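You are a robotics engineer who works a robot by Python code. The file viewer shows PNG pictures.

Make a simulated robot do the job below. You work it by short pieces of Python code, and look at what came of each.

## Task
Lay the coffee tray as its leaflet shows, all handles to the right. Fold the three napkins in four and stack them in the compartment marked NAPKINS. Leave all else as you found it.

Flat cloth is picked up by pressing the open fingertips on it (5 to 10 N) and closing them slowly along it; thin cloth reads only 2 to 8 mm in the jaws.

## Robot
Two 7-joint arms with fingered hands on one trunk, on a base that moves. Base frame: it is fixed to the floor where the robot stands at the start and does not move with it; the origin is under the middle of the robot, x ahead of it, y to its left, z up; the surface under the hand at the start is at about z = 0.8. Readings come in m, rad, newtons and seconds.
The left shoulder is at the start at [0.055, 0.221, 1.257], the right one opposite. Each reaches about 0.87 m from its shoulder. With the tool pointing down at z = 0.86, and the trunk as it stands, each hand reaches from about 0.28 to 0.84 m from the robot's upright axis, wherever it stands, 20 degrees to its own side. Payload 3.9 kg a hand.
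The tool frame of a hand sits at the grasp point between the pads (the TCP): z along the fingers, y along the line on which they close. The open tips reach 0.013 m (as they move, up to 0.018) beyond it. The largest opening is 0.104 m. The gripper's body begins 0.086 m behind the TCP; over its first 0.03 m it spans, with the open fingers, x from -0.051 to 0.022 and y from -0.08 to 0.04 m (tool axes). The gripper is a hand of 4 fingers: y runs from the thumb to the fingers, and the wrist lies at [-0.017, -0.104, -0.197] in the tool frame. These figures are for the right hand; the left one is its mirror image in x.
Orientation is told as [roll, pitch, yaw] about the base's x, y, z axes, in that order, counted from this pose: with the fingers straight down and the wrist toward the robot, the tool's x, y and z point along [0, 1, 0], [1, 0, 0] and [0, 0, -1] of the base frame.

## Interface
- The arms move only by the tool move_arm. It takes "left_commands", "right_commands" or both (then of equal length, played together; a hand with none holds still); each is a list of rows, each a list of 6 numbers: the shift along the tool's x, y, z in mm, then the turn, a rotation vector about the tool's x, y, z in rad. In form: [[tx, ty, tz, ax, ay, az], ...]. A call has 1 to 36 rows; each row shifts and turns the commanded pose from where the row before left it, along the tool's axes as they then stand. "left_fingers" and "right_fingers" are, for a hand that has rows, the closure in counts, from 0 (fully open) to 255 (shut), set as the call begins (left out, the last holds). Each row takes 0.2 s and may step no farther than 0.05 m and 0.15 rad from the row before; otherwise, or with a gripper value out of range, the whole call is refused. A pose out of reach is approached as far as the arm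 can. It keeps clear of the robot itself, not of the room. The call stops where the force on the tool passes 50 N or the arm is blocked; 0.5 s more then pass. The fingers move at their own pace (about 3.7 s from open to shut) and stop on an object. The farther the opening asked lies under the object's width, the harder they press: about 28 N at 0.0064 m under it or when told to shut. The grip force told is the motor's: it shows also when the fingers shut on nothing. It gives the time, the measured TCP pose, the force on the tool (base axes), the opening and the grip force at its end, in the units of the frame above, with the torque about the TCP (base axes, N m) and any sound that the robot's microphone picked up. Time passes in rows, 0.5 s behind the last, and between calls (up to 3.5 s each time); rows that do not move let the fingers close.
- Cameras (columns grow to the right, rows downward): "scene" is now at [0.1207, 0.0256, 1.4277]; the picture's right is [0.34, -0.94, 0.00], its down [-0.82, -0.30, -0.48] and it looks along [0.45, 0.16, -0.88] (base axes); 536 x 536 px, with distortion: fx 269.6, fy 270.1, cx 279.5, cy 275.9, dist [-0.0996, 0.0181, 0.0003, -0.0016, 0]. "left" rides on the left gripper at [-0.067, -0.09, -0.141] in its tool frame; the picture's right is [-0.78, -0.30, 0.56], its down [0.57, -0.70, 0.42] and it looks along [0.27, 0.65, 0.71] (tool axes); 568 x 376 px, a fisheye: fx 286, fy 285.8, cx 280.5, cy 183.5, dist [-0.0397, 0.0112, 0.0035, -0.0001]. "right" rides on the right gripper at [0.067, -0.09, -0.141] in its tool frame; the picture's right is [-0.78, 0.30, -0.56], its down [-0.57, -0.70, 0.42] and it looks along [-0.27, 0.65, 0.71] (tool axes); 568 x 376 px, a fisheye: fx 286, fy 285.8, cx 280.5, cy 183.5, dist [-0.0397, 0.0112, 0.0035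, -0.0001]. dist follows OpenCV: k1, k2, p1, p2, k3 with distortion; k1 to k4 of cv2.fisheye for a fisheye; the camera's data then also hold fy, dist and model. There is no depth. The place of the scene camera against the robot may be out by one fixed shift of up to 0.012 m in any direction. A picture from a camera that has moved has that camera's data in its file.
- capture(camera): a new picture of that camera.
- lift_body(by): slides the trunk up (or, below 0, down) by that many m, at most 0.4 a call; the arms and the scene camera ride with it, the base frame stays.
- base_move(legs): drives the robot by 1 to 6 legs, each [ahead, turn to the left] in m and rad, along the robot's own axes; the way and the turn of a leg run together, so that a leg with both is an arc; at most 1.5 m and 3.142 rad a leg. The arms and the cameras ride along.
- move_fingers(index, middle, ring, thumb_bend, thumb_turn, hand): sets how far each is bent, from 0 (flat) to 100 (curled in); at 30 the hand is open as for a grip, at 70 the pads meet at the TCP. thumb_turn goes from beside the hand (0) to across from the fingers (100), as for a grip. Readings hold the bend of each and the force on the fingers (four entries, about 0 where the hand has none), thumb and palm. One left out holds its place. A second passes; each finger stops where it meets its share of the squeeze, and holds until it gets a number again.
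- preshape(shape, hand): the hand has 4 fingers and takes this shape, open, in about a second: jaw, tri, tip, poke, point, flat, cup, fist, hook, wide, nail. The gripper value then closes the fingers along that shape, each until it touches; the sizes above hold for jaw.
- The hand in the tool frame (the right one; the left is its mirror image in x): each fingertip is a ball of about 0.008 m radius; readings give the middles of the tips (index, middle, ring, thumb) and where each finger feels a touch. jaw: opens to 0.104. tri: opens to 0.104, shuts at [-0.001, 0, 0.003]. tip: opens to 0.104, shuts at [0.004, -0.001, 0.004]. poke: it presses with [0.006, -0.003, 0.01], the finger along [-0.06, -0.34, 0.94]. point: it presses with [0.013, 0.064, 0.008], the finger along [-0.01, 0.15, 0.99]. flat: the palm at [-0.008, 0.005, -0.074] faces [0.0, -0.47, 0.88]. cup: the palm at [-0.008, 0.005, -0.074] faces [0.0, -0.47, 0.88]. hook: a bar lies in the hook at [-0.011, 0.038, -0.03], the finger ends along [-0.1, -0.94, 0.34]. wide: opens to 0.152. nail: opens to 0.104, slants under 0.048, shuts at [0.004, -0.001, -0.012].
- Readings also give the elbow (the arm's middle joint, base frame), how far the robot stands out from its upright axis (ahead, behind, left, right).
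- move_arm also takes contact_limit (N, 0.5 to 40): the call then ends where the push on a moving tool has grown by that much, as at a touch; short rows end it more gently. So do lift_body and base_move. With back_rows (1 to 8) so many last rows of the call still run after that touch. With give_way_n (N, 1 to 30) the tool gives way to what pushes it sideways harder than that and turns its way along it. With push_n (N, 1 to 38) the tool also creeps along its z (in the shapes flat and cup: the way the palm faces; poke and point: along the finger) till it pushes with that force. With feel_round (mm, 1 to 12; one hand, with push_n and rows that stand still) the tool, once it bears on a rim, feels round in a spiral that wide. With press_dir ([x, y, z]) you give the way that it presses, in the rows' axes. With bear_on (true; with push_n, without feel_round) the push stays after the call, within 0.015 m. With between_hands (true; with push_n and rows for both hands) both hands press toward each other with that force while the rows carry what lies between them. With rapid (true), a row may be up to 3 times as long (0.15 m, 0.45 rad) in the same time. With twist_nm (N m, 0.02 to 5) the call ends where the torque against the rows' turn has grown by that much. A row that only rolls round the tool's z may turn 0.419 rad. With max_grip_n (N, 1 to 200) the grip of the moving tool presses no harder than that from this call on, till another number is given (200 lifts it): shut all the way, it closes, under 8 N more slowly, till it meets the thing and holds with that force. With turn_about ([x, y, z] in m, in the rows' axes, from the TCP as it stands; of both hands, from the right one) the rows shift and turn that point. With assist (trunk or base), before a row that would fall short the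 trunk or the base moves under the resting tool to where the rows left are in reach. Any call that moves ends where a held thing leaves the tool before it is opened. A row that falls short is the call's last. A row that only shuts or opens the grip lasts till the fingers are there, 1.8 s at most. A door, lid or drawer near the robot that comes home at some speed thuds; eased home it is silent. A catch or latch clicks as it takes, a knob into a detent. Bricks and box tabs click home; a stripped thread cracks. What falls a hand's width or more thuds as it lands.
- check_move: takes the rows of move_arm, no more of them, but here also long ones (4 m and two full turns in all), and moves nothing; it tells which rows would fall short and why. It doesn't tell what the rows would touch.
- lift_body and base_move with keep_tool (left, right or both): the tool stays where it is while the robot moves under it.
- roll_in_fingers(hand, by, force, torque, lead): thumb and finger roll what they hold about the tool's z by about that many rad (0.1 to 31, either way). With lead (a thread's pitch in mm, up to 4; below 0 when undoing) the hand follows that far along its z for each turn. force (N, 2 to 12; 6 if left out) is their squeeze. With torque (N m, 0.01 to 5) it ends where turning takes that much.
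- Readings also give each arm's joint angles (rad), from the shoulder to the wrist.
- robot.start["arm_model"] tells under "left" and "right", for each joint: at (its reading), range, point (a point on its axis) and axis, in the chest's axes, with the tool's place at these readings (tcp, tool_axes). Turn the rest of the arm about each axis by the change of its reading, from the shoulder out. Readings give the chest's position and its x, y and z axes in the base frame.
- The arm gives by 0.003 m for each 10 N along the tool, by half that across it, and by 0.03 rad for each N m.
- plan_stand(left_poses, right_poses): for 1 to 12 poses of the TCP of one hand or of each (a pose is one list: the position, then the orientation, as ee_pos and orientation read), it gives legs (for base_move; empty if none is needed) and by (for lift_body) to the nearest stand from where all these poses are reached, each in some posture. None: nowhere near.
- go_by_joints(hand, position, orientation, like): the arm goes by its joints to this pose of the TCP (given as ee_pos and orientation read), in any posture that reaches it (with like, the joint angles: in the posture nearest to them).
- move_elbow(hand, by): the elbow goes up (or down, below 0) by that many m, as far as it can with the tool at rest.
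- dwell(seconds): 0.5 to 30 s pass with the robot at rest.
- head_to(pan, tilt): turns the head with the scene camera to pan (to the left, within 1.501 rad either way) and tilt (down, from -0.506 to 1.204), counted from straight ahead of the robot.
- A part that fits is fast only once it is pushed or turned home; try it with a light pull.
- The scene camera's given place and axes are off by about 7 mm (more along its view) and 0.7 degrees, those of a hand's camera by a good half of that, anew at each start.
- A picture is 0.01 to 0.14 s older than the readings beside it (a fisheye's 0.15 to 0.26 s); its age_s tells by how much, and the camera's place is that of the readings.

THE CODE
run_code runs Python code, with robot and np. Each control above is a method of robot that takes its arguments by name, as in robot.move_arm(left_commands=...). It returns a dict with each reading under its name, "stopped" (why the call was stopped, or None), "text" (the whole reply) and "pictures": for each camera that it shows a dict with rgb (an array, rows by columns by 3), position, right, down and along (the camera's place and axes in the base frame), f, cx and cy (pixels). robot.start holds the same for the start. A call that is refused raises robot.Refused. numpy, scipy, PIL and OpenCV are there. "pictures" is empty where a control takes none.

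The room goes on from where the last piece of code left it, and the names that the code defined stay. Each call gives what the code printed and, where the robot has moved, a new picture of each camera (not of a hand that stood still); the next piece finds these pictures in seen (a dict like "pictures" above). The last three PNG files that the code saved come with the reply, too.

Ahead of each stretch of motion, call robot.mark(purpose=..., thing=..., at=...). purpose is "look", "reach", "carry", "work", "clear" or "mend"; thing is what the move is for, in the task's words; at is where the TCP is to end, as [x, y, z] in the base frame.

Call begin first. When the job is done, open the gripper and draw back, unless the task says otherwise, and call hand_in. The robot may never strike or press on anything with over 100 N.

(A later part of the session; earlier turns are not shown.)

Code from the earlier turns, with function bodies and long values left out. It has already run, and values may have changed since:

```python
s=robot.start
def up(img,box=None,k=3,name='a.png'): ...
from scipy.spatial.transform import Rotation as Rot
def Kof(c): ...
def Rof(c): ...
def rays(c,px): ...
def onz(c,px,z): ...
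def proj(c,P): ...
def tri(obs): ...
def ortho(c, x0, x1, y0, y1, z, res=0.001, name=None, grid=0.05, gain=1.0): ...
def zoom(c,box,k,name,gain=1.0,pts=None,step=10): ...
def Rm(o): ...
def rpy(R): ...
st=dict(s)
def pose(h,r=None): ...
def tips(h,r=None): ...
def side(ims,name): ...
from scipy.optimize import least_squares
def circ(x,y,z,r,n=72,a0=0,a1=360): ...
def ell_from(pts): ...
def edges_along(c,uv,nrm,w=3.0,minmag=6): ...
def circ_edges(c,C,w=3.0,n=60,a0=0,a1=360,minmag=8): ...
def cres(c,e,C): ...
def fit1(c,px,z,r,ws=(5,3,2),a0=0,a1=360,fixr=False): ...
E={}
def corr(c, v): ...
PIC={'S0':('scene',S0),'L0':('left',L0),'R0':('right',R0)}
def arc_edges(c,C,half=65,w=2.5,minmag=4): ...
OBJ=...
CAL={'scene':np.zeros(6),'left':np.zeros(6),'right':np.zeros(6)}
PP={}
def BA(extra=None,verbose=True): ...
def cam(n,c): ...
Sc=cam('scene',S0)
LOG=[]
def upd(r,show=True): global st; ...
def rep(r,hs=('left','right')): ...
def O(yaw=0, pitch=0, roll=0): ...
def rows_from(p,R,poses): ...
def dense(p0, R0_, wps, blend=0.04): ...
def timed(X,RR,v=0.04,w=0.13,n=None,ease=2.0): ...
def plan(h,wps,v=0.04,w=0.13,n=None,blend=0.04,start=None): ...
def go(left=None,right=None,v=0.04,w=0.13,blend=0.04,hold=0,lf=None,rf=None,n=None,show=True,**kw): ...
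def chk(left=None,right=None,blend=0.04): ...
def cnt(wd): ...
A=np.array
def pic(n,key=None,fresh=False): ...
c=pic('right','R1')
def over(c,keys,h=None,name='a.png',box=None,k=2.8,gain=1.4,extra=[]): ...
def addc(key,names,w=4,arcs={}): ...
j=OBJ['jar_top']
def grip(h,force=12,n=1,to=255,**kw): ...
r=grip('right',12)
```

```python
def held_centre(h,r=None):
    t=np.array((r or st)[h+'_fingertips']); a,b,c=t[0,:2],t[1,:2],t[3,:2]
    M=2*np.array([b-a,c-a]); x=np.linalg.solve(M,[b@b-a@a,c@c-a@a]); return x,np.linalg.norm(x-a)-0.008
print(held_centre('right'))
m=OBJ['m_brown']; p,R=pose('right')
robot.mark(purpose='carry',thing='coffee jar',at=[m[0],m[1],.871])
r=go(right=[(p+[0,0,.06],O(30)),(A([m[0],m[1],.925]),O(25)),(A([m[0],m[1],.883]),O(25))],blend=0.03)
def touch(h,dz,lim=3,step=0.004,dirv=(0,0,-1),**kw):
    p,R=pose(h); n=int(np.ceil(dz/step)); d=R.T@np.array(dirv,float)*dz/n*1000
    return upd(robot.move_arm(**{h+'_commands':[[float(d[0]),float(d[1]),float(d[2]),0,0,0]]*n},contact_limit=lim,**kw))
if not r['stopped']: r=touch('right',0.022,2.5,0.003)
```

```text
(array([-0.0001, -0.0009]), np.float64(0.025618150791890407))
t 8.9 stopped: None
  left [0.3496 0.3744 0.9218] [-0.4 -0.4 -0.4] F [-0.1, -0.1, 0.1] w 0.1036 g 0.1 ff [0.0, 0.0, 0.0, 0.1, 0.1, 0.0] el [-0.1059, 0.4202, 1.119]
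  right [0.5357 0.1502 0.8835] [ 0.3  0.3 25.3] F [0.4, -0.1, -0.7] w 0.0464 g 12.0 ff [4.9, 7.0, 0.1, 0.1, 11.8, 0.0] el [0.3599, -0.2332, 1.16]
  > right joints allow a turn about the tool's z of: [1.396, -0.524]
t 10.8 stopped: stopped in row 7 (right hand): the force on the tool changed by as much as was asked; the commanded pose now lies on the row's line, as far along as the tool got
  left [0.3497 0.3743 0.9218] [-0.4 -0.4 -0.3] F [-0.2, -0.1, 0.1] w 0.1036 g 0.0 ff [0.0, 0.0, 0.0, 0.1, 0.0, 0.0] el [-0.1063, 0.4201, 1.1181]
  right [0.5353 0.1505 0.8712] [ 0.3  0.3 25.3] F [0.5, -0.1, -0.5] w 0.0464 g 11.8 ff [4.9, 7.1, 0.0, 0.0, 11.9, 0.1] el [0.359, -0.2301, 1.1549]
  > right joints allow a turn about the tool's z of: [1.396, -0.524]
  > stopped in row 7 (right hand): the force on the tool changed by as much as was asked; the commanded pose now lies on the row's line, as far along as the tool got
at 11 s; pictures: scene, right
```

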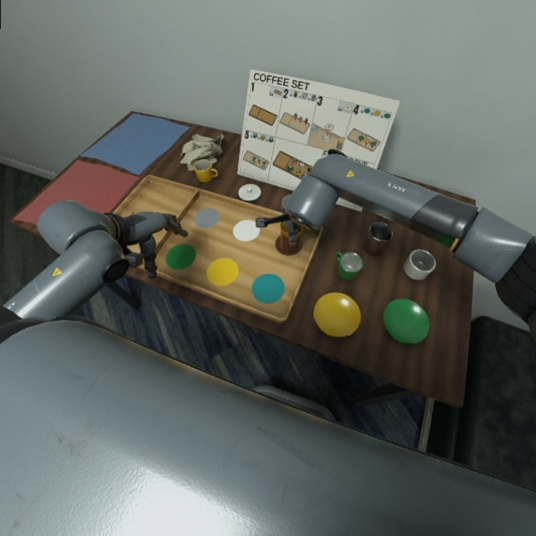

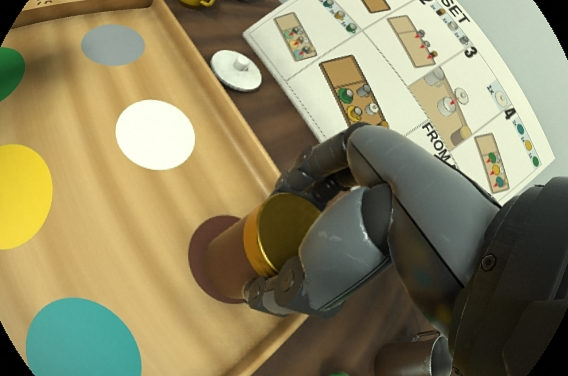

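```python
c=pic('right','R2')
addc('R2',['m_white','m_grey','m_yellow','m_teal','lid','m_brown'],w=5,arcs={'m_brown':(110,260)})
BA(verbose=False); c=corr(PIC['R2'][1],CAL['right']+PP['R2']); print(PP['R2'],CAL)
m=OBJ['m_brown']
over(c,['m_brown','m_white','m_teal'],None,'a.png',(150,170,460,376),5,extra=[circ(m[0],m[1],.8117,.0265)])
AM=s['arm_model']
def fk(h,q,full=False):
    a=AM[h]; T=np.eye(4); pts=[]; axs=[]
    for i in range(7):
        ax=A(a['axis'][i]); ax=ax/np.linalg.norm(ax); p=A(a['point'][i])
        pts.append(T[:3,:3]@p+T[:3,3]); axs.append(T[:3,:3]@ax)
        R=Rot.from_rotvec(ax*(q[i]-a['at'][i])).as_matrix(); M=np.eye(4); M[:3,:3]=R; M[:3,3]=p-R@p; T=T@M
    cp=A(st['chest position']); C=A(st['chest axes']).T
    p=C@(T[:3,:3]@A(a['tcp'])+T[:3,3])+cp; R=C@T[:3,:3]@A(a['tool_axes']).T
    if full: return p,R,np.array(pts)@C.T+cp,np.array(axs)@C.T
    return p,R
print(fk('right',st['right_joint angles'])[0],st['right_ee_pos'],rpy(fk('right',st['right_joint angles'])[1]))
def ik(h,p,R,q0,wq=0.003,mid=0.0):
    rg=A(AM[h]['range']); q0=np.clip(q0,rg[:,0]+1e-3,rg[:,1]-1e-3)
    def res(q):
        a,B=fk(h,q); return np.r_[a-p,0.2*Rot.from_matrix(B@R.T).as_rotvec(),wq*(q-q0),mid*((q-rg.mean(1))/(rg[:,1]-rg[:,0])*2)**3]
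    f=least_squares(res,q0,bounds=(rg[:,0],rg[:,1])); return f.x,np.linalg.norm(f.fun[:6])
def sim(h,wps,q=None,start=None,every=3):
    q=A(st[h+'_joint angles']) if q is None else A(q)
    P=plan(h,wps,start=start or fk(h,q))
    for i,(p,R) in enumerate(P):
        q,e=ik(h,p,R,q,mid=0.003)
        if i%every==0 or i==len(P)-1 or e>0.002: print(i,p.round(3),np.degrees(rpy(R)).round(0),q.round(2),round(e,4),fk(h,q,True)[2][3].round(2))
    return q
q=A(st['right_joint angles']); print(q)
qf=q.copy(); qf[4]+=np.pi; qf[5]*=-1; qf[6]+=np.pi; print(fk('right',qf)[0],rpy(fk('right',qf)[1]))
```

```text
[ 0.0018  0.0013  0.     -0.0003  0.0032 -0.0002] {'scene': array([ 0.0026,  0.0027,  0.019 , -0.0023, -0.006 , -0.0004]), 'left': array([-0.0005,  0.0004,  0.0044, -0.0058,  0.0034, -0.0039]), 'right': array([ 0.0019, -0.0021, -0.0016,  0.0012,  0.0022, -0.0046])}
[0.5351 0.1507 0.8712] [0.5353, 0.1505, 0.8712] [0.007  0.0061 0.4417]
[ 1.166  0.325 -1.292  1.333 -2.44   1.005 -2.18 ]
[0.6386 0.1214 0.9311] [0.0072 0.006  0.4418]
at 11 s; pictures: a.png
```

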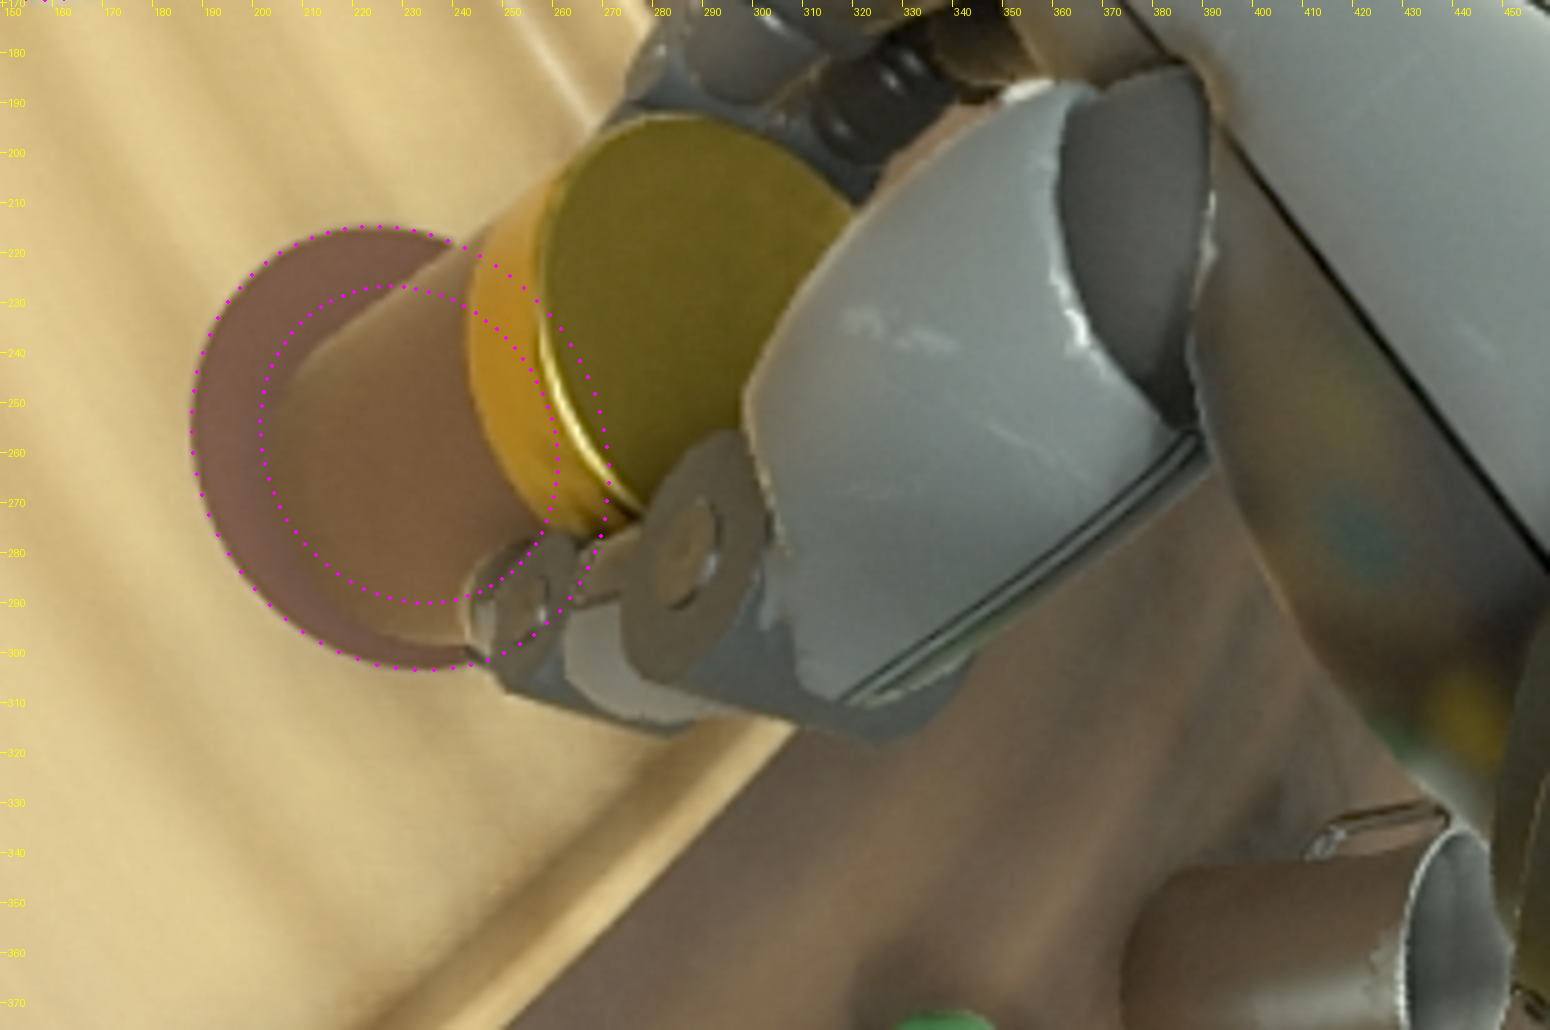

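```python
c0=cam('right',PIC['R2'][1])
def fitpx(c,px,z,r=None):
    P=onz(c,px,z)[:,:2]
    f=least_squares(lambda v:np.linalg.norm(P-v[:2],axis=1)-(r or v[2]),np.r_[P.mean(0)+0.001,r or 0.03]); return f.x,np.abs(f.fun).max()
base=[(208,246),(205.5,255),(206,266),(209.5,278),(216,289),(224,296),(233,298.7),(241,298.5)]
top=[(258,235),(259,215),(265,201),(276,193.5),(289,192.7),(304,198),(318,210),(262,253),(270,266)]
print('base',fitpx(c,base,.8117),fitpx(c,base,.8117,.0265),'mark',OBJ['m_brown'])
print('top',fitpx(c,top,.8945),fitpx(c,top,.8945,.0275))
print('base0',fitpx(c0,base,.8117,.0265),'top0',fitpx(c0,top,.8945,.0275),'tcp',st['right_ee_pos'])
sc=pic('scene'); over(sc,['m_brown'],'right','a.png',(250,200,330,270),12,extra=[circ(m[0],m[1],.8117,.0265)])
```

```text
base (array([0.5363, 0.1445, 0.0287]), np.float64(0.0008955487337680319)) (array([0.5336, 0.1448, 0.0265]), np.float64(0.0013517572862243726)) mark [0.5356 0.1517 0.8106 0.0374]
top (array([0.5341, 0.1464, 0.0269]), np.float64(0.0007248726010205334)) (array([0.5342, 0.1456, 0.0275]), np.float64(0.0008503115151479584))
base0 (array([0.5323, 0.1474, 0.0265]), np.float64(0.0013127315847135078)) top0 (array([0.5328, 0.1479, 0.0275]), np.float64(0.0010747315693629932)) tcp [0.5353, 0.1505, 0.8712]
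at 11 s; pictures: a.png
```

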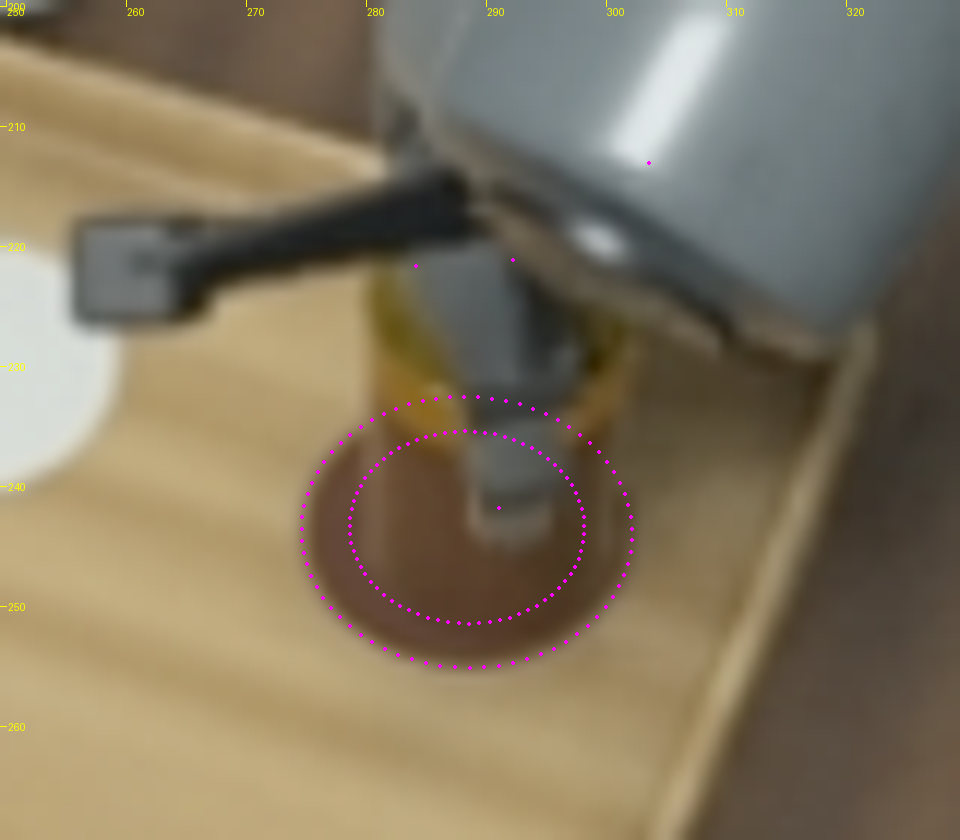

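```python
def release(h,width,wps,wait=2,other=None,v=0.04,w=0.13,blend=0.03,hold=0,of=None,**kw):
    # fingers open over `wait` still rows, then the hand leaves in the same call
    N=len(plan(h,wps,v,w,blend=blend)); oh='left' if h=='right' else 'right'
    if other: N=max(N,len(plan(oh,other,v,w,blend=blend))-wait)
    a={h+'_commands':[[0.]*6]*wait+rows_from(*pose(h),plan(h,wps,v,w,N,blend))+[[0.]*6]*hold,h+'_fingers':width if isinstance(width,int) else cnt(width)}
    if other:
        a[oh+'_commands']=rows_from(*pose(oh),plan(oh,other,v,w,N+wait,blend))+[[0.]*6]*hold
        if of is not None: a[oh+'_fingers']=of
    return upd(robot.move_arm(**a,**kw))
b=OBJ['bowl_top']; p,R=pose('right')
wp=[(p+[0,0,.075],R),(A([b[0],b[1],.945]),O(5)),(A([b[0],b[1],.885]),O(5))]
wl=[(A([.37,.42,.96]),O(-5)),(A([.45,.64,.98]),O(-20))]
chk(right=wp,left=wl)
robot.mark(purpose='reach',thing='sugar bowl',at=[b[0],b[1],.835])
r=release('right',.094,wp,wait=3,other=wl,hold=1)
```

```text
14 every row is in reach
left fingertips at the last pose, as now bent (base frame): [[0.501, 0.608, 0.978], [0.51, 0.63, 0.977], [0.519, 0.652, 0.981], [0.394, 0.66, 0.98]]
right fingertips at the last pose, as now bent (base frame): [[0.605, -0.176, 0.881], [0.607, -0.197, 0.881], [0.573, -0.219, 0.949], [0.541, -0.192, 0.882]]
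t 14.6 stopped: None
  left [0.4503 0.6402 0.9809] [ -0.1  -0.1 -19.7] F [0.1, -0.1, -0.1] w 0.1036 g 0.0 ff [0.0, 0.0, 0.0, 0.1, 0.0, 0.1] el [0.059, 0.504, 1.176]
  right [ 0.5757 -0.1883  0.8842] [-0.1 -0.2  4.8] F [-0.2, 0.3, 0.4] w 0.0927 g 0.0 ff [0.0, 0.0, 0.1, 0.0, 0.1, 0.0] el [0.2591, -0.4491, 1.211]
  > left joints allow a turn about the tool's z of: [1.047, -3.665]
  > right joints allow a turn about the tool's z of: [6.109, -0.349]
at 15 s; pictures: scene, right, left
```

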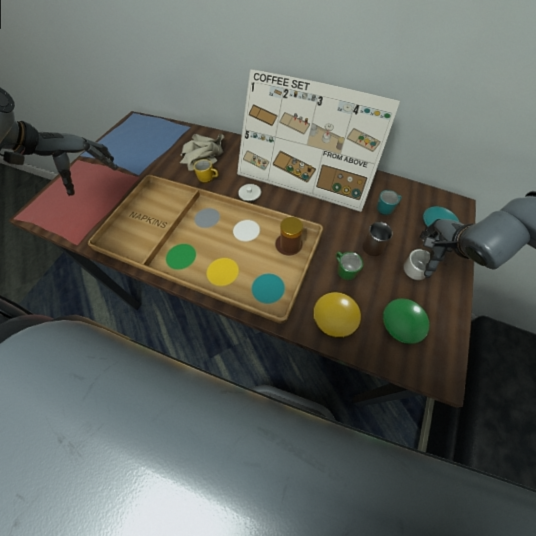

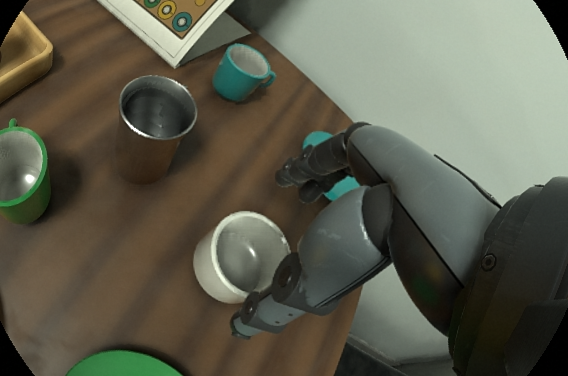

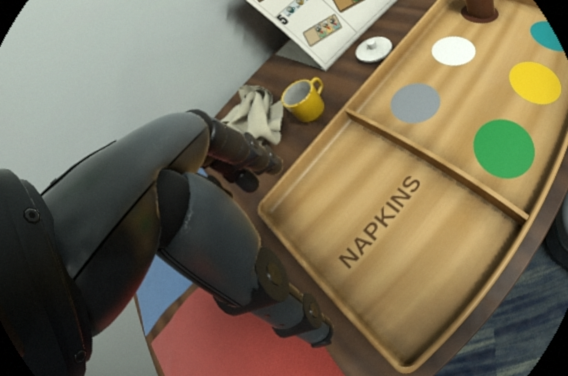

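```python
c=pic('right','R3'); l=pic('left','L1'); sc=pic('scene','S1')
print(st['right_joint angles'])
print(tri([(c,(158.5,107.5)),(Sc,(379,231))]),tri([(c,(246.5,60)),(Sc,(387.7,197))]),tri([(l,(298.5,93)),(Sc,(202.3,164.5))]))
zoom(c,(0,20,320,320),5,'a.png',1.6,np.vstack([proj(c,circ(*OBJ[k])) for k in('bowl_top','gcup_top')]))
zoom(l,(200,20,420,200),7,'b.png',1.3,np.vstack([proj(l,circ(*OBJ[k])) for k in('lid','m_grey')]))
```

```text
[0.939, 1.176, -1.204, 1.738, -2.304, 0.833, -2.185]
(array([ 0.6133, -0.0667,  0.8672]), [1.7700070899632054, 0.5162884692875734]) (array([ 0.7642, -0.074 ,  0.8503]), [0.343044854543486, 0.14565726004828486]) (array([0.7023, 0.4942, 0.8526]), [0.846953979326662, 0.4488687433633721])
at 15 s; pictures: a.png, b.png
```

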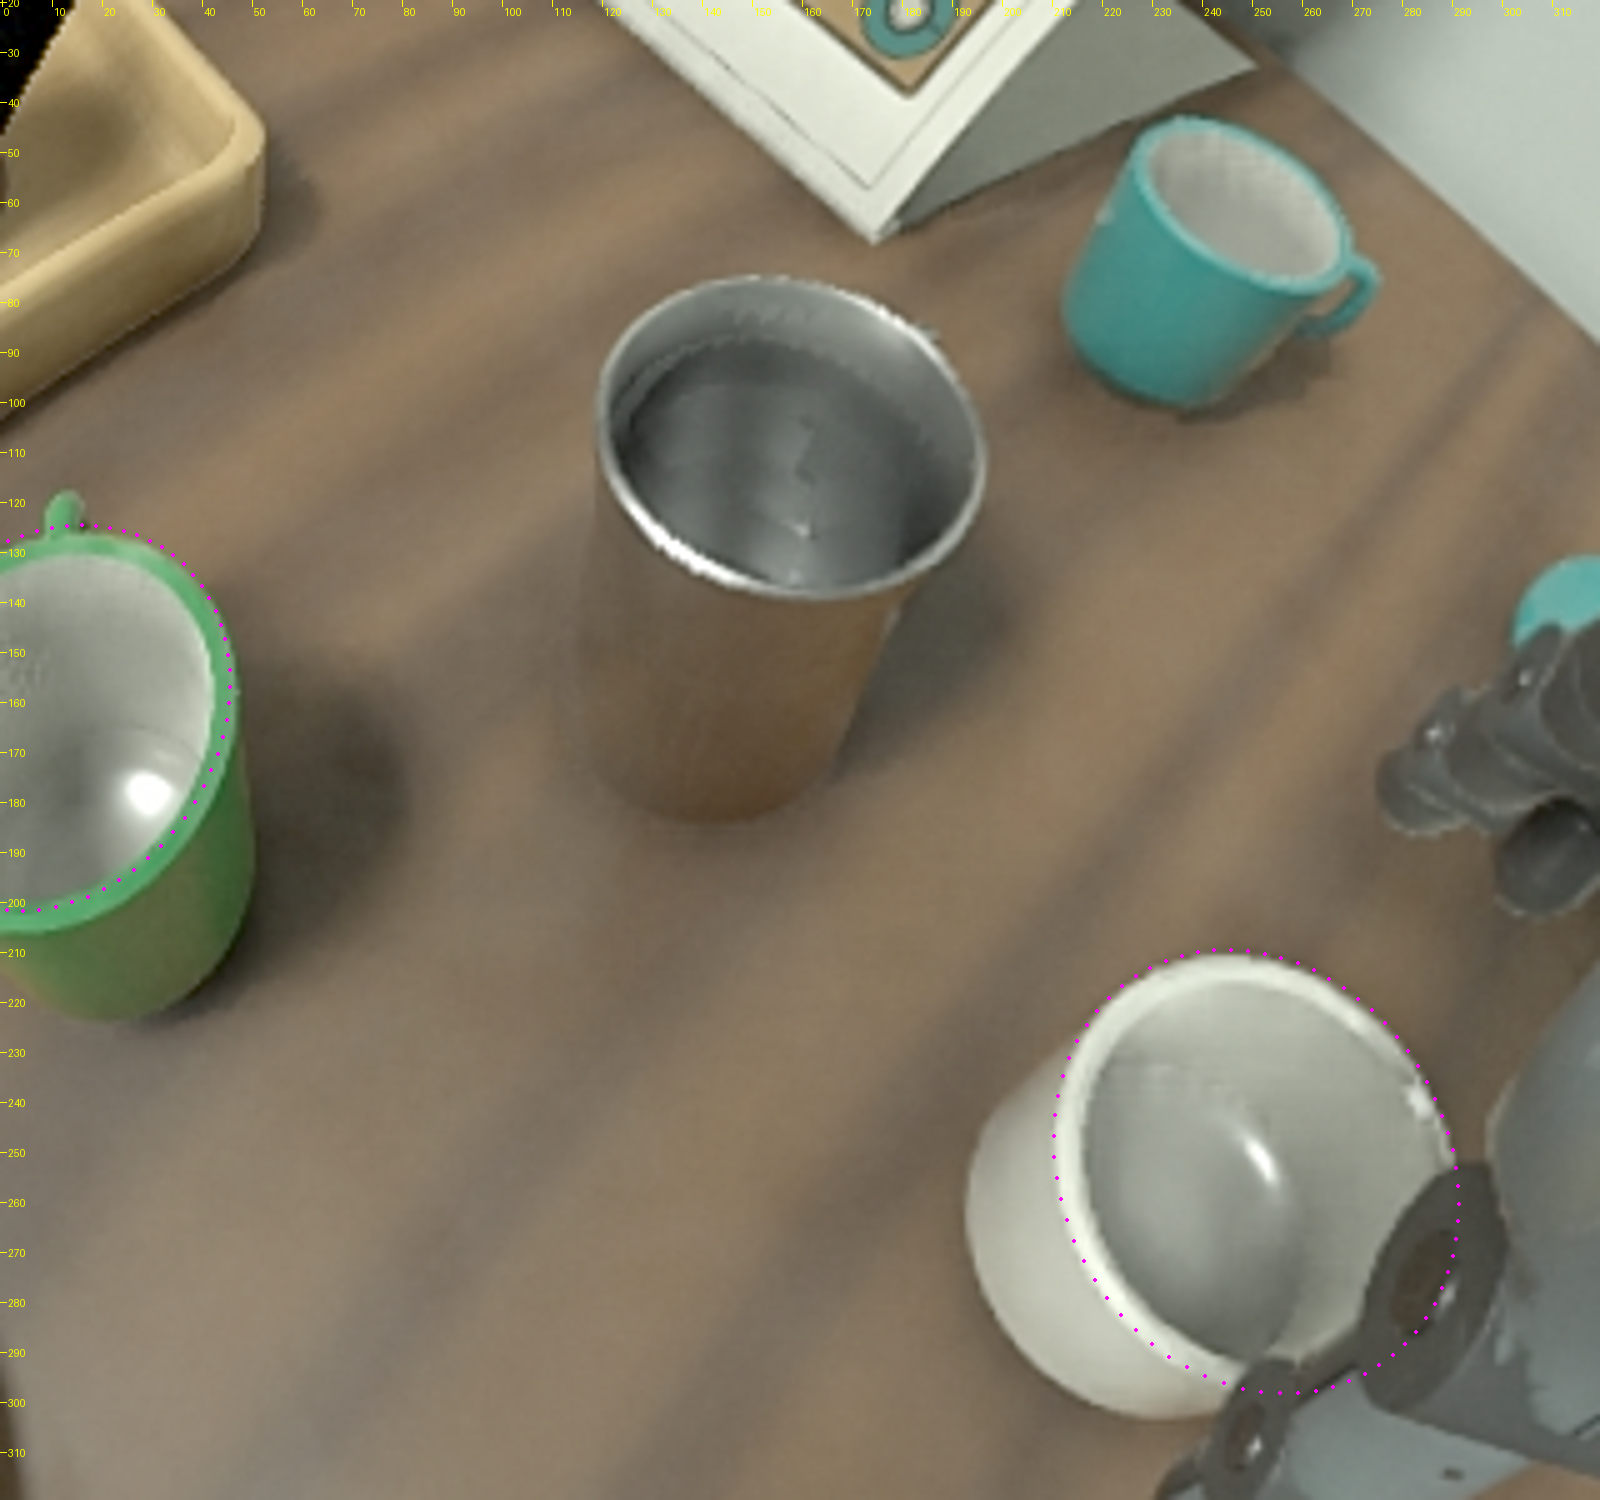

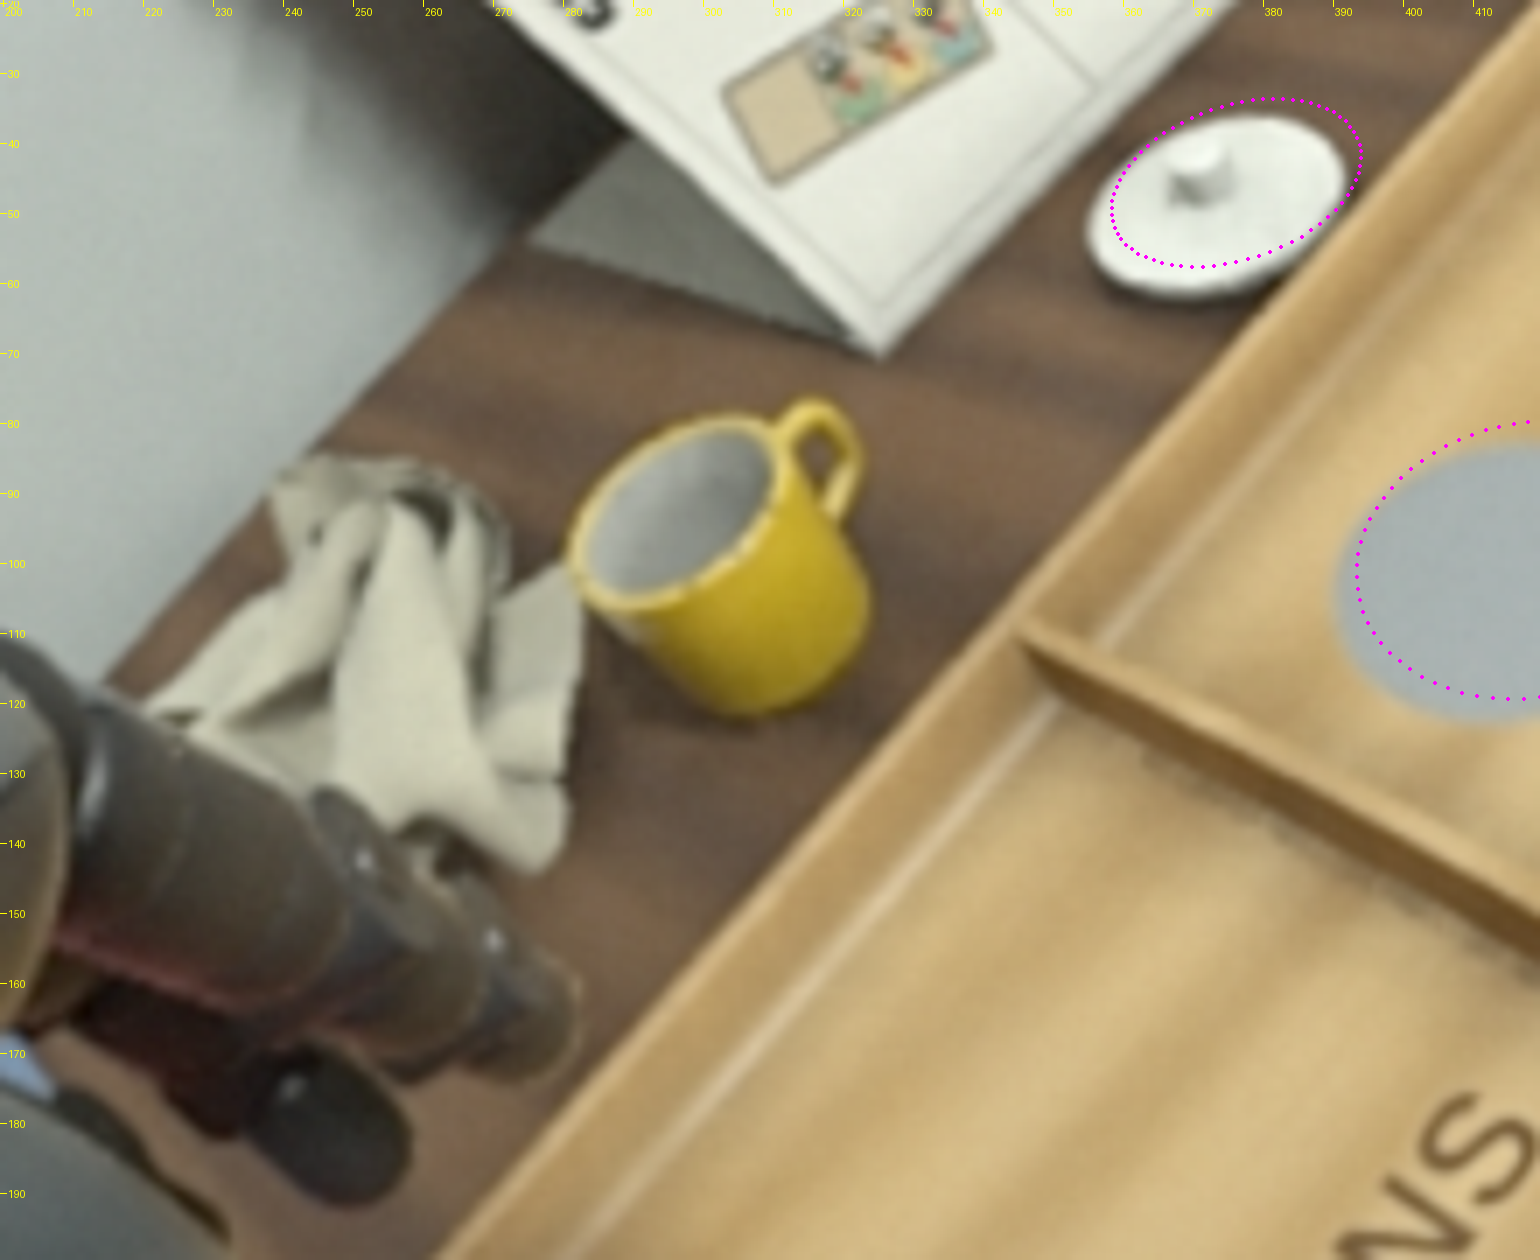

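```python
def addpx(key,name,px):
    E[name,key]=np.repeat(np.array(px,float),2,axis=0)
def pc(key):
    n,c=PIC[key]; return corr(c,CAL[n]+PP.get(key,0))
OBJ['jug_top']=A([.613,-.067,.872,.032]); OBJ['tcup_top']=A([.764,-.074,.853,.0275]); OBJ['ycup_top']=A([.702,.494,.853,.0275]); OBJ['bowl_bot']=A([.577,-.189,.805,.033]); OBJ['jug_bot']=A([.613,-.067,.805,.026])
addpx('R3','jug_top',[(119.2,101),(121.5,90),(128,82),(139,76.5),(151,74.3),(165,76),(178,82),(188,90),(195,101),(197,112),(194,123),(186,132),(174,138),(161,139.7),(148,137.5),(135,131),(125,121),(120.5,111)])
addpx('R3','tcup_top',[(226,51),(228.5,45.5),(236,42.5),(246,44),(256,49),(264,56),(269.5,65),(269,73),(263,78),(253,77.5),(243,73),(233,66),(227.5,58)])
addpx('R3','jug_bot',[(119,174),(126,180),(136,183.5),(146,184),(156,181.5),(163,177)])
addpx('L1','ycup_top',[(280.7,99),(282.5,92.5),(288,85),(295,80.5),(303,78.6),(309,80),(312.3,85),(311,92),(305,100),(297,105),(289,106.6),(283,104.5)])
addc('R3',['bowl_top','gcup_top','s_green'],w=5)
addc('R3',['bowl_bot'],w=5,arcs={'bowl_bot':'near'})
addc('L1',['lid','m_grey','m_white','m_green','m_yellow','m_teal'],w=6)
for k in [('ycup_top','S0'),('tcup_top','S0'),('jug_top','S0'),('bowl_top','S0'),('gcup_top','S0')]: E.pop(k,None)
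addpx('S0','jug_top',[(368.4,228),(371,223.5),(377,221.5),(384,222.5),(389.5,227),(391.4,233),(389,238),(383,240.7),(376,240),(370.5,235)])
addpx('S0','tcup_top',[(379,196),(380.5,191.5),(386,189.3),(392,190.5),(396.5,194.5),(397.5,199),(394.5,203.5),(389,204.6),(383,203),(379.7,199.5)])
addpx('S0','ycup_top',[(193.2,165),(195.5,160.7),(202,158.3),(208.5,159.3),(211.5,163),(209.5,167.7),(203,170.7),(196.5,169.8)])
addpx('S0','gcup_top',[(338.7,260),(341.5,254),(348,251.8),(355,252.7),(360,257.5),(361.4,264),(358.5,269.5),(352,271.8),(345,270.7),(340.3,266)])
addpx('S0','bowl_top',[(407.7,258),(410,251.5),(417,248.5),(425,250),(431.5,255),(434.5,262),(432.5,269),(426,272),(417,271),(410,265)])
def ex(ob):
    return np.r_[(ob['jug_top'][:2]-ob['jug_bot'][:2])/.0003,(ob['bowl_top'][:2]-ob['bowl_bot'][:2])/.0003,(ob['jug_bot'][2]-ob['jar_bot'][2])/.0003,(ob['bowl_bot'][2]-ob['jar_bot'][2])/.0003,
      (ob['tcup_top'][2:]-ob['gcup_top'][2:])/.0003,(ob['ycup_top'][2:]-ob['gcup_top'][2:])/.0003,(ob['m_brown'][2]-ob['jar_bot'][2]-.0063)/.0007]
BA(ex)
over(pc('R3'),['bowl_top','bowl_bot','jug_top','jug_bot','tcup_top','gcup_top'],'right','a.png',(0,20,340,350),4.5)
over(pc('R2'),['jug_top','jug_bot'],None,'b.png',(360,310,470,376),12,2)
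over(pc('R1'),['jug_top','jug_bot'],None,'c.png',(170,335,300,376),12,2)
```

```text
cost 70.47726451265689
scene [ 0.0023  0.0012  0.016  -0.0048 -0.0055  0.0004]
left [-0.0007  0.0007  0.005  -0.0044  0.0051 -0.0054]
right [ 0.0019 -0.0023 -0.0001  0.0008  0.0028 -0.0033]
m_brown [0.537  0.1523 0.8085 0.0376]
m_white [0.5412 0.2802 0.8085 0.0377]
m_grey [0.5455 0.408  0.8085 0.0377]
m_teal [0.3933 0.1569 0.8085 0.0415]
m_yellow [0.3975 0.2848 0.8085 0.0415]
m_green [0.4015 0.4125 0.8086 0.0413]
jar_top [0.6804 0.0237 0.8852 0.0277]
jar_bot [0.6804 0.0238 0.8024 0.0277]
bowl_top [ 0.5788 -0.1909  0.8492  0.0338]
gcup_top [ 0.5059 -0.0175  0.8567  0.0287]
lid [0.6784 0.3293 0.8128 0.0348]
s_yellow [ 0.3827 -0.0224  0.8151  0.0558]
s_green [ 0.4219 -0.183   0.8151  0.0559]
s_teal [ 0.7707 -0.2492  0.8151  0.0562]
jug_top [ 0.6123 -0.0685  0.8712  0.0304]
tcup_top [ 0.757  -0.0791  0.8567  0.0288]
ycup_top [0.6993 0.4926 0.8568 0.0288]
bowl_bot [ 0.5789 -0.191   0.8025  0.0318]
jug_bot [ 0.6123 -0.0685  0.8024  0.031 ]
L0 [-0.0019  0.0016  0.002  -0.006  -0.0006 -0.001 ]
R0 [ 0.0004  0.0004  0.0003  0.0012  0.0015 -0.0001]
R1 [-0.0002  0.0004 -0.0016 -0.0009 -0.0005 -0.0029]
R2 [ 0.0014  0.0011 -0.0002  0.0001  0.0025 -0.0011]
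R3 [ 0.0009 -0.0001  0.0014 -0.0023 -0.0003  0.0022]
L1 [ 0.0016 -0.0008  0.0001  0.0028  0.0038 -0.0023]
at 15 s; pictures: a.png, b.png, c.png
```

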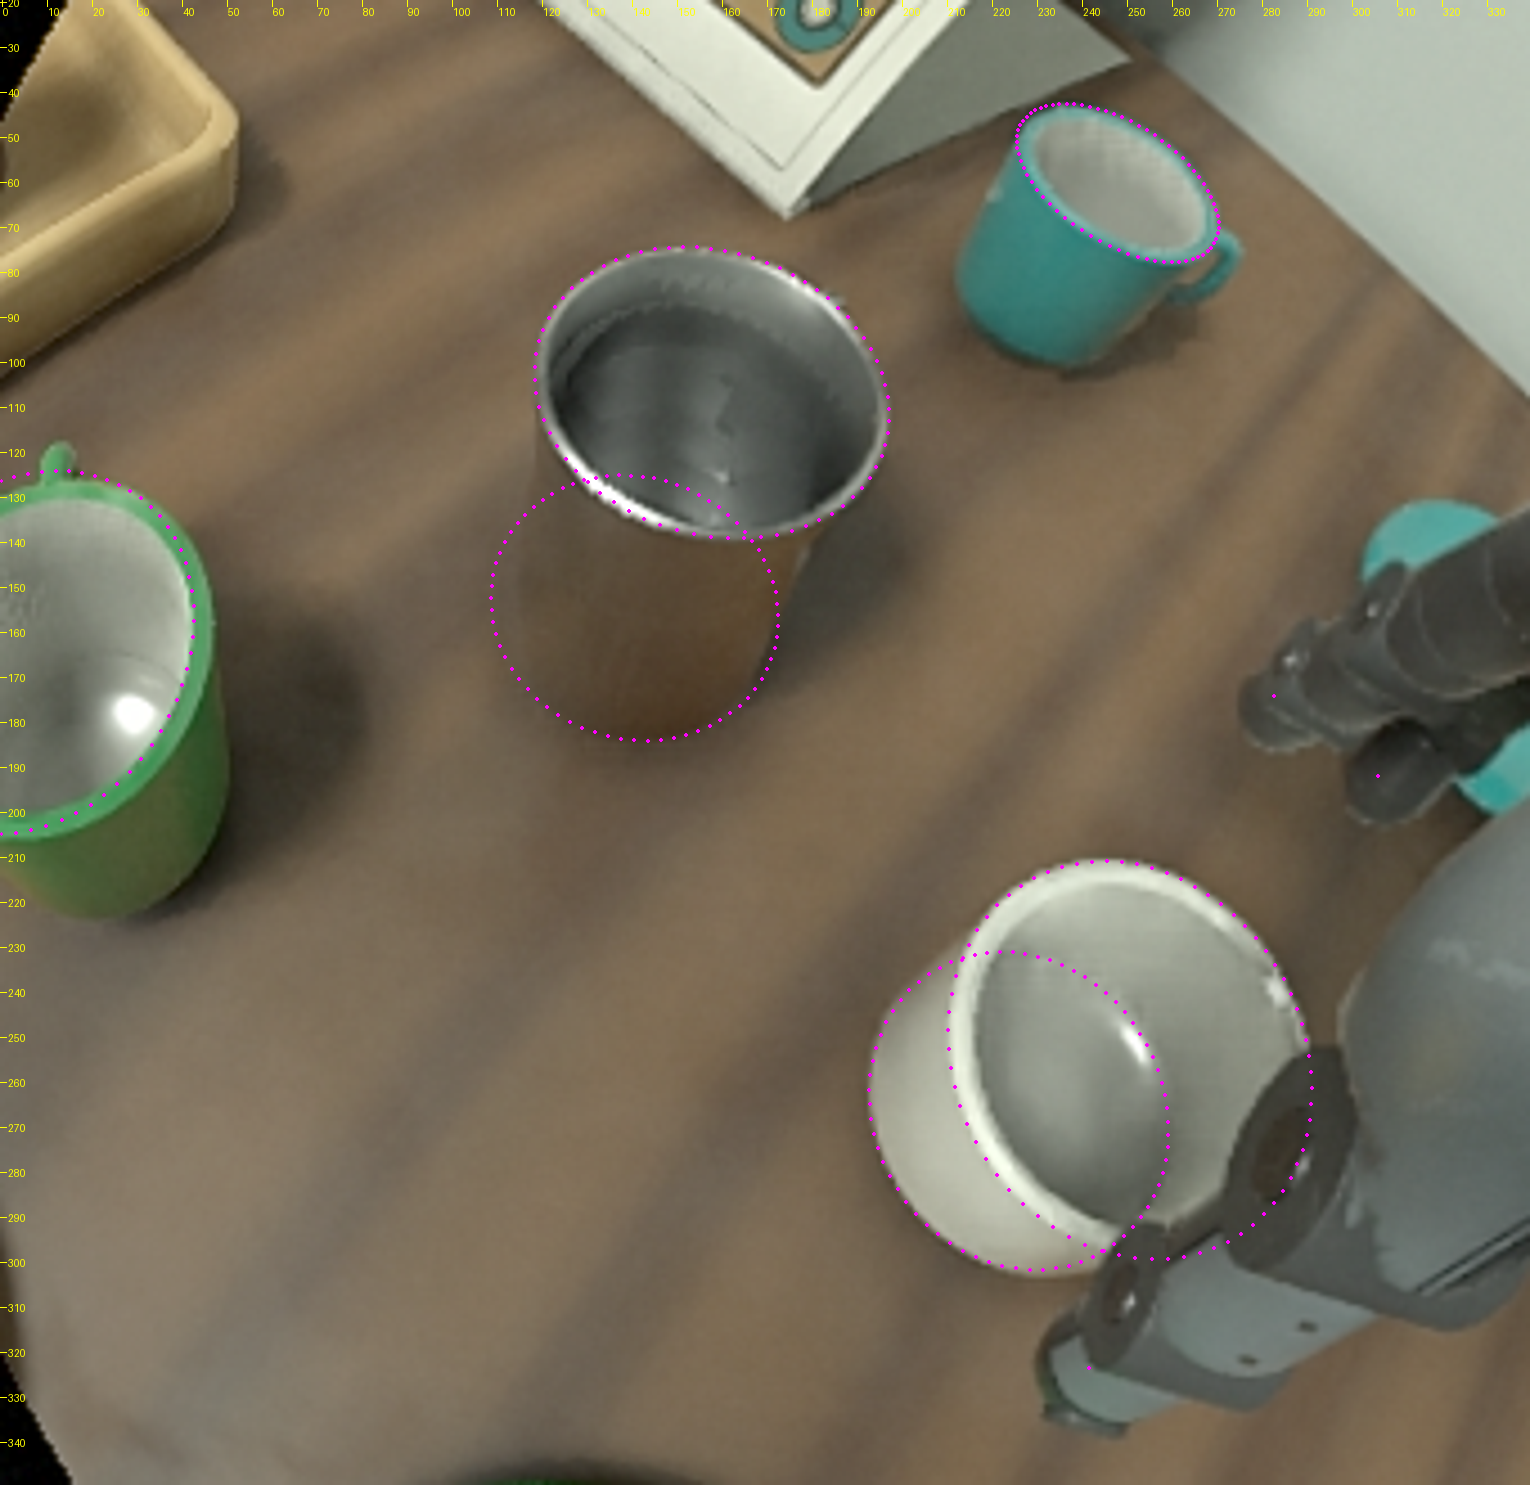

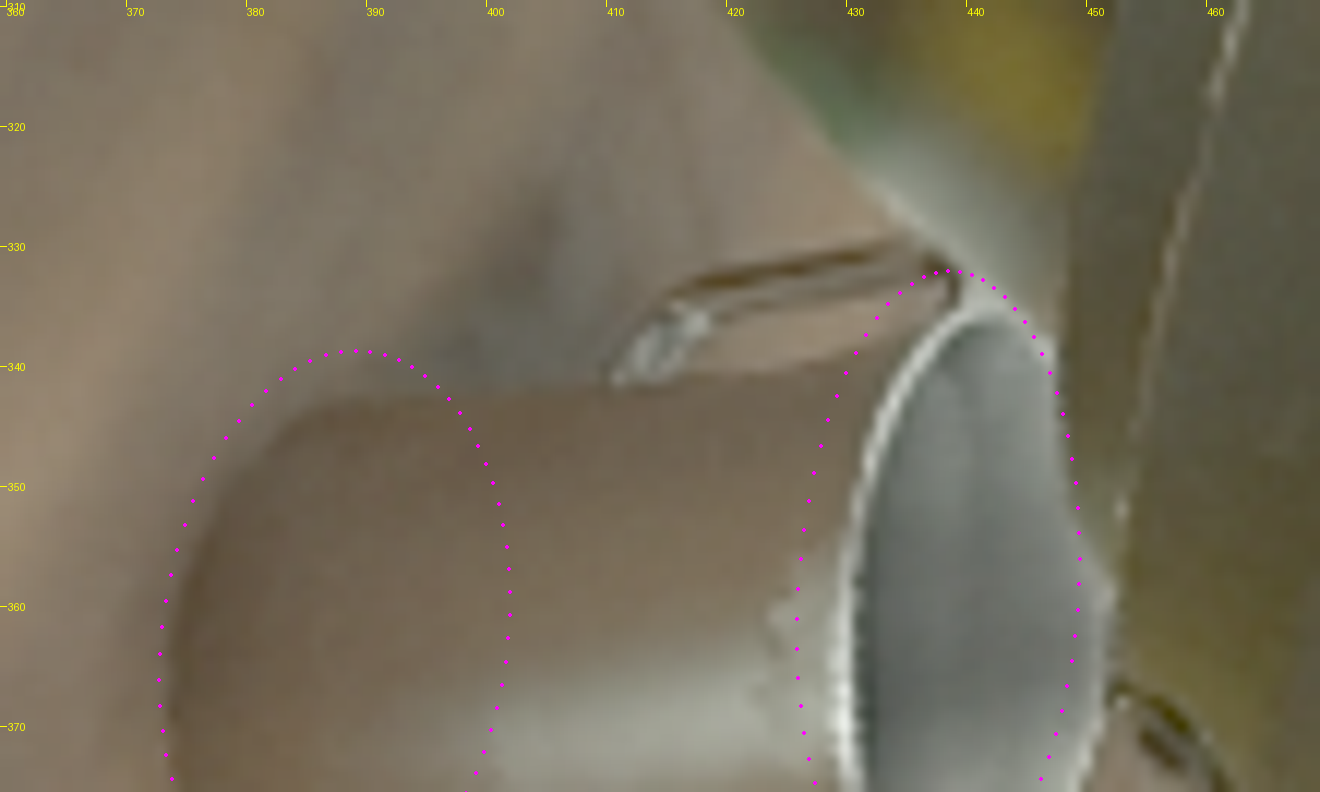

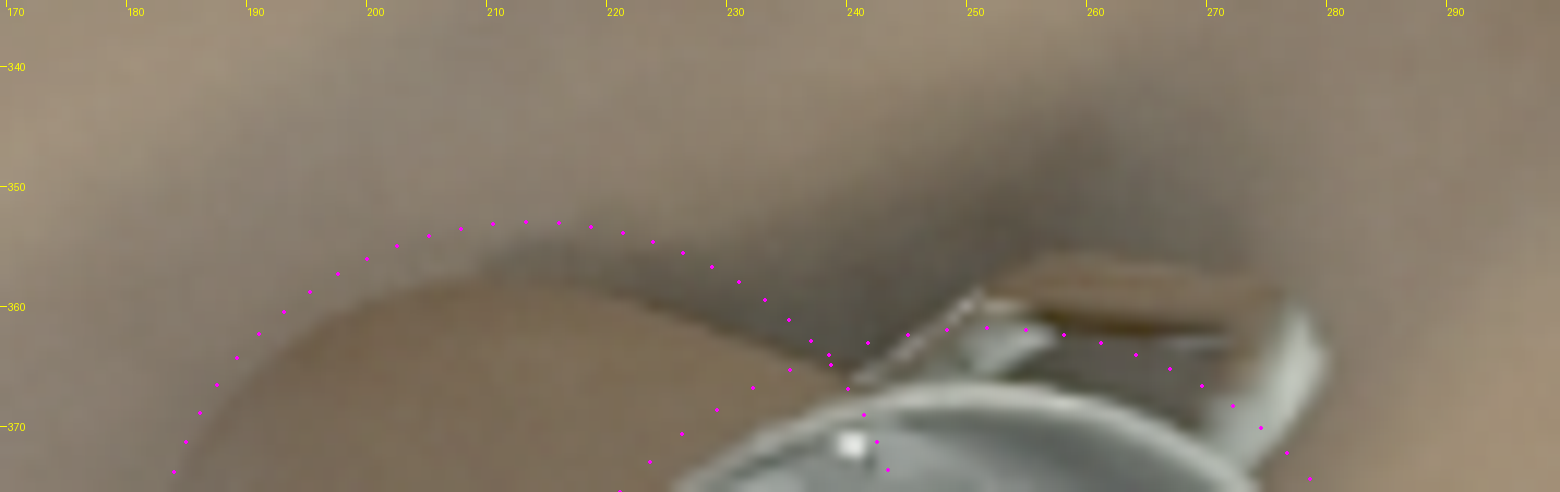

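```python
addpx('R1','jug_top',[(226,375),(232,370.7),(240,367.7),(250,366.2),(260,366.8),(268,369.5),(274,374)])
addpx('R2','jug_top',[(428.6,372),(428.8,362),(430,352),(432.5,343.5),(437,337)])
addpx('R1','jug_bot',[(185,373),(190,366),(197,360.5),(205,358),(213,357.5)])
addpx('R2','jug_bot',[(373.5,372),(373.5,362),(376,353),(380,346.5),(385,343)])
addpx('R3','gcup_top',[(2,132.5),(12,127),(24,126),(36,131),(44,142),(47,156),(45,172),(38,187),(26,200),(14,205.5),(3,206.5)])
BA(ex,False)
for k in('jug_top','jug_bot','bowl_top','gcup_top','tcup_top','ycup_top','m_white','jar_bot'): print(k,OBJ[k])
P,e=tri([(pc('R1'),(276,361)),(pc('R2'),(435,330.5))]); print(P,e,np.degrees(np.arctan2(*(P[:2]-OBJ['jug_top'][:2])[::-1])),proj(pc('R3'),P))
P,e=tri([(pc('R1'),(255,359)),(pc('R2'),(417,335))]); print(P,e,np.degrees(np.arctan2(*(P[:2]-OBJ['jug_top'][:2])[::-1])))
def refit(c,key,C,fixz=True):
    # position of circle C as this picture sees it with the plain mount calibration
    e=E[key]; f=least_squares(lambda v:cres(c,e,[v[0],v[1],C[2],C[3]]),C[:2],loss='cauchy',f_scale=.5,x_scale=.001); return f.x
b=refit(cam('right',PIC['R3'][1]),('bowl_top','R3'),OBJ['bowl_top']); print(b)
r=go(right=[(A([b[0],b[1],.829]),O(5))],v=0.025)
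r=grip('right',12); print(held_centre('right'))
m=OBJ['m_white']; p,R=pose('right')
wp=[(p+[0,0,.075],R),(A([.44,-.10,.915]),O(10)),(A([.43,.19,.905]),O(25)),(A([m[0],m[1],.885]),O(30)),(A([m[0],m[1],.852]),O(30))]
chk(right=wp); q=sim('right',wp)
```

```text
jug_top [ 0.609  -0.0686  0.875   0.0299]
jug_bot [ 0.6091 -0.0686  0.8022  0.0286]
bowl_top [ 0.5786 -0.1906  0.8493  0.034 ]
gcup_top [ 0.5066 -0.0185  0.8554  0.0291]
tcup_top [ 0.7596 -0.0771  0.8554  0.0292]
ycup_top [0.7008 0.4928 0.8555 0.0292]
m_white [0.5415 0.2802 0.8081 0.0378]
jar_bot [0.6806 0.0236 0.8022 0.0276]
[ 0.6563 -0.0671  0.8531] [0.389773350375532, 0.27366677836565567] 1.7984018213421693 [186.0504  93.2169]
[ 0.6502 -0.0628  0.831 ] [0.23512597326985432, 0.17185258452927232] 8.004859838320586
[ 0.5782 -0.1903]
t 15.9 stopped: None
  left [0.4499 0.64   0.9805] [ -0.1  -0.1 -20.2] F [0.0, -0.3, -0.1] w 0.1036 g 0.1 ff [0.0, 0.1, 0.0, 0.1, 0.1, 0.0] el [0.059, 0.504, 1.176]
  right [ 0.5782 -0.1912  0.8295] [-0.1 -0.2  4.8] F [-0.2, 0.0, 0.6] w 0.0927 g 0.1 ff [0.0, 0.0, 0.1, 0.1, 0.0, 0.0] el [0.2641, -0.4382, 1.1839]
  > right joints allow a turn about the tool's z of: [2.793, -0.349]
t 18.0 stopped: None
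  left [0.4498 0.64   0.9806] [ -0.1  -0.1 -20.2] F [-0.1, -0.2, -0.1] w 0.1036 g 0.0 ff [0.0, 0.1, 0.0, 0.0, 0.0, 0.1] el [0.059, 0.504, 1.176]
  right [ 0.5782 -0.191   0.8297] [-0.1 -0.3  4.7] F [-0.5, -0.1, 0.6] w 0.0588 g 12.4 ff [6.3, 5.5, 0.0, 0.0, 11.8, 0.1] el [0.2641, -0.4382, 1.1839]
  > right joints allow a turn about the tool's z of: [2.793, -0.349]
[[0.01, 0.037, 0.0039], [-0.011, 0.0376, 0.0037], [-0.0303, -0.0066, -0.0609], [-0.0002, -0.0389, 0.0038]]
(array([-0.0016, -0.0001]), np.float64(0.0308433180382875))
19 every row is in reach
right fingertips at the last pose, as now bent (base frame): [[0.566, 0.308, 0.849], [0.577, 0.289, 0.849], [0.549, 0.251, 0.913], [0.505, 0.261, 0.851]]
0 [ 0.578 -0.191  0.84 ] [-0. -0.  5.] [ 0.93  1.11 -1.29  1.65 -2.38  0.75 -2.13] 0.0 [ 0.27 -0.44  1.2 ]
3 [ 0.53  -0.159  0.908] [-0. -0.  7.] [ 1.09  1.25 -1.35  1.95 -2.33  0.89 -2.01] 0.0 [ 0.26 -0.45  1.25]
6 [ 0.442 -0.082  0.914] [ 0.  0. 11.] [ 1.14  1.14 -1.41  2.21 -2.48  1.11 -1.77] 0.0001 [ 0.29 -0.43  1.24]
9 [0.435 0.038 0.91 ] [ 0.  0. 17.] [ 1.36  0.74 -1.54  2.01 -2.44  1.18 -1.64] 0.0 [ 0.36 -0.33  1.24]
12 [0.431 0.157 0.906] [ 0.  0. 23.] [ 1.56  0.34 -1.63  1.68 -2.31  1.08 -1.61] 0.0 [ 0.38 -0.2   1.26]
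15 [0.501 0.248 0.892] [ 0.  0. 28.] [ 1.59  0.04 -1.66  1.09 -2.08  0.84 -1.96] 0.0 [ 0.36 -0.12  1.24]
18 [0.541 0.28  0.852] [ 0.  0. 30.] [ 1.46 -0.2  -1.64  0.59 -1.97  0.7  -2.31] 0.0001 [ 0.33 -0.07  1.19]
at 18 s; pictures: scene, right
```

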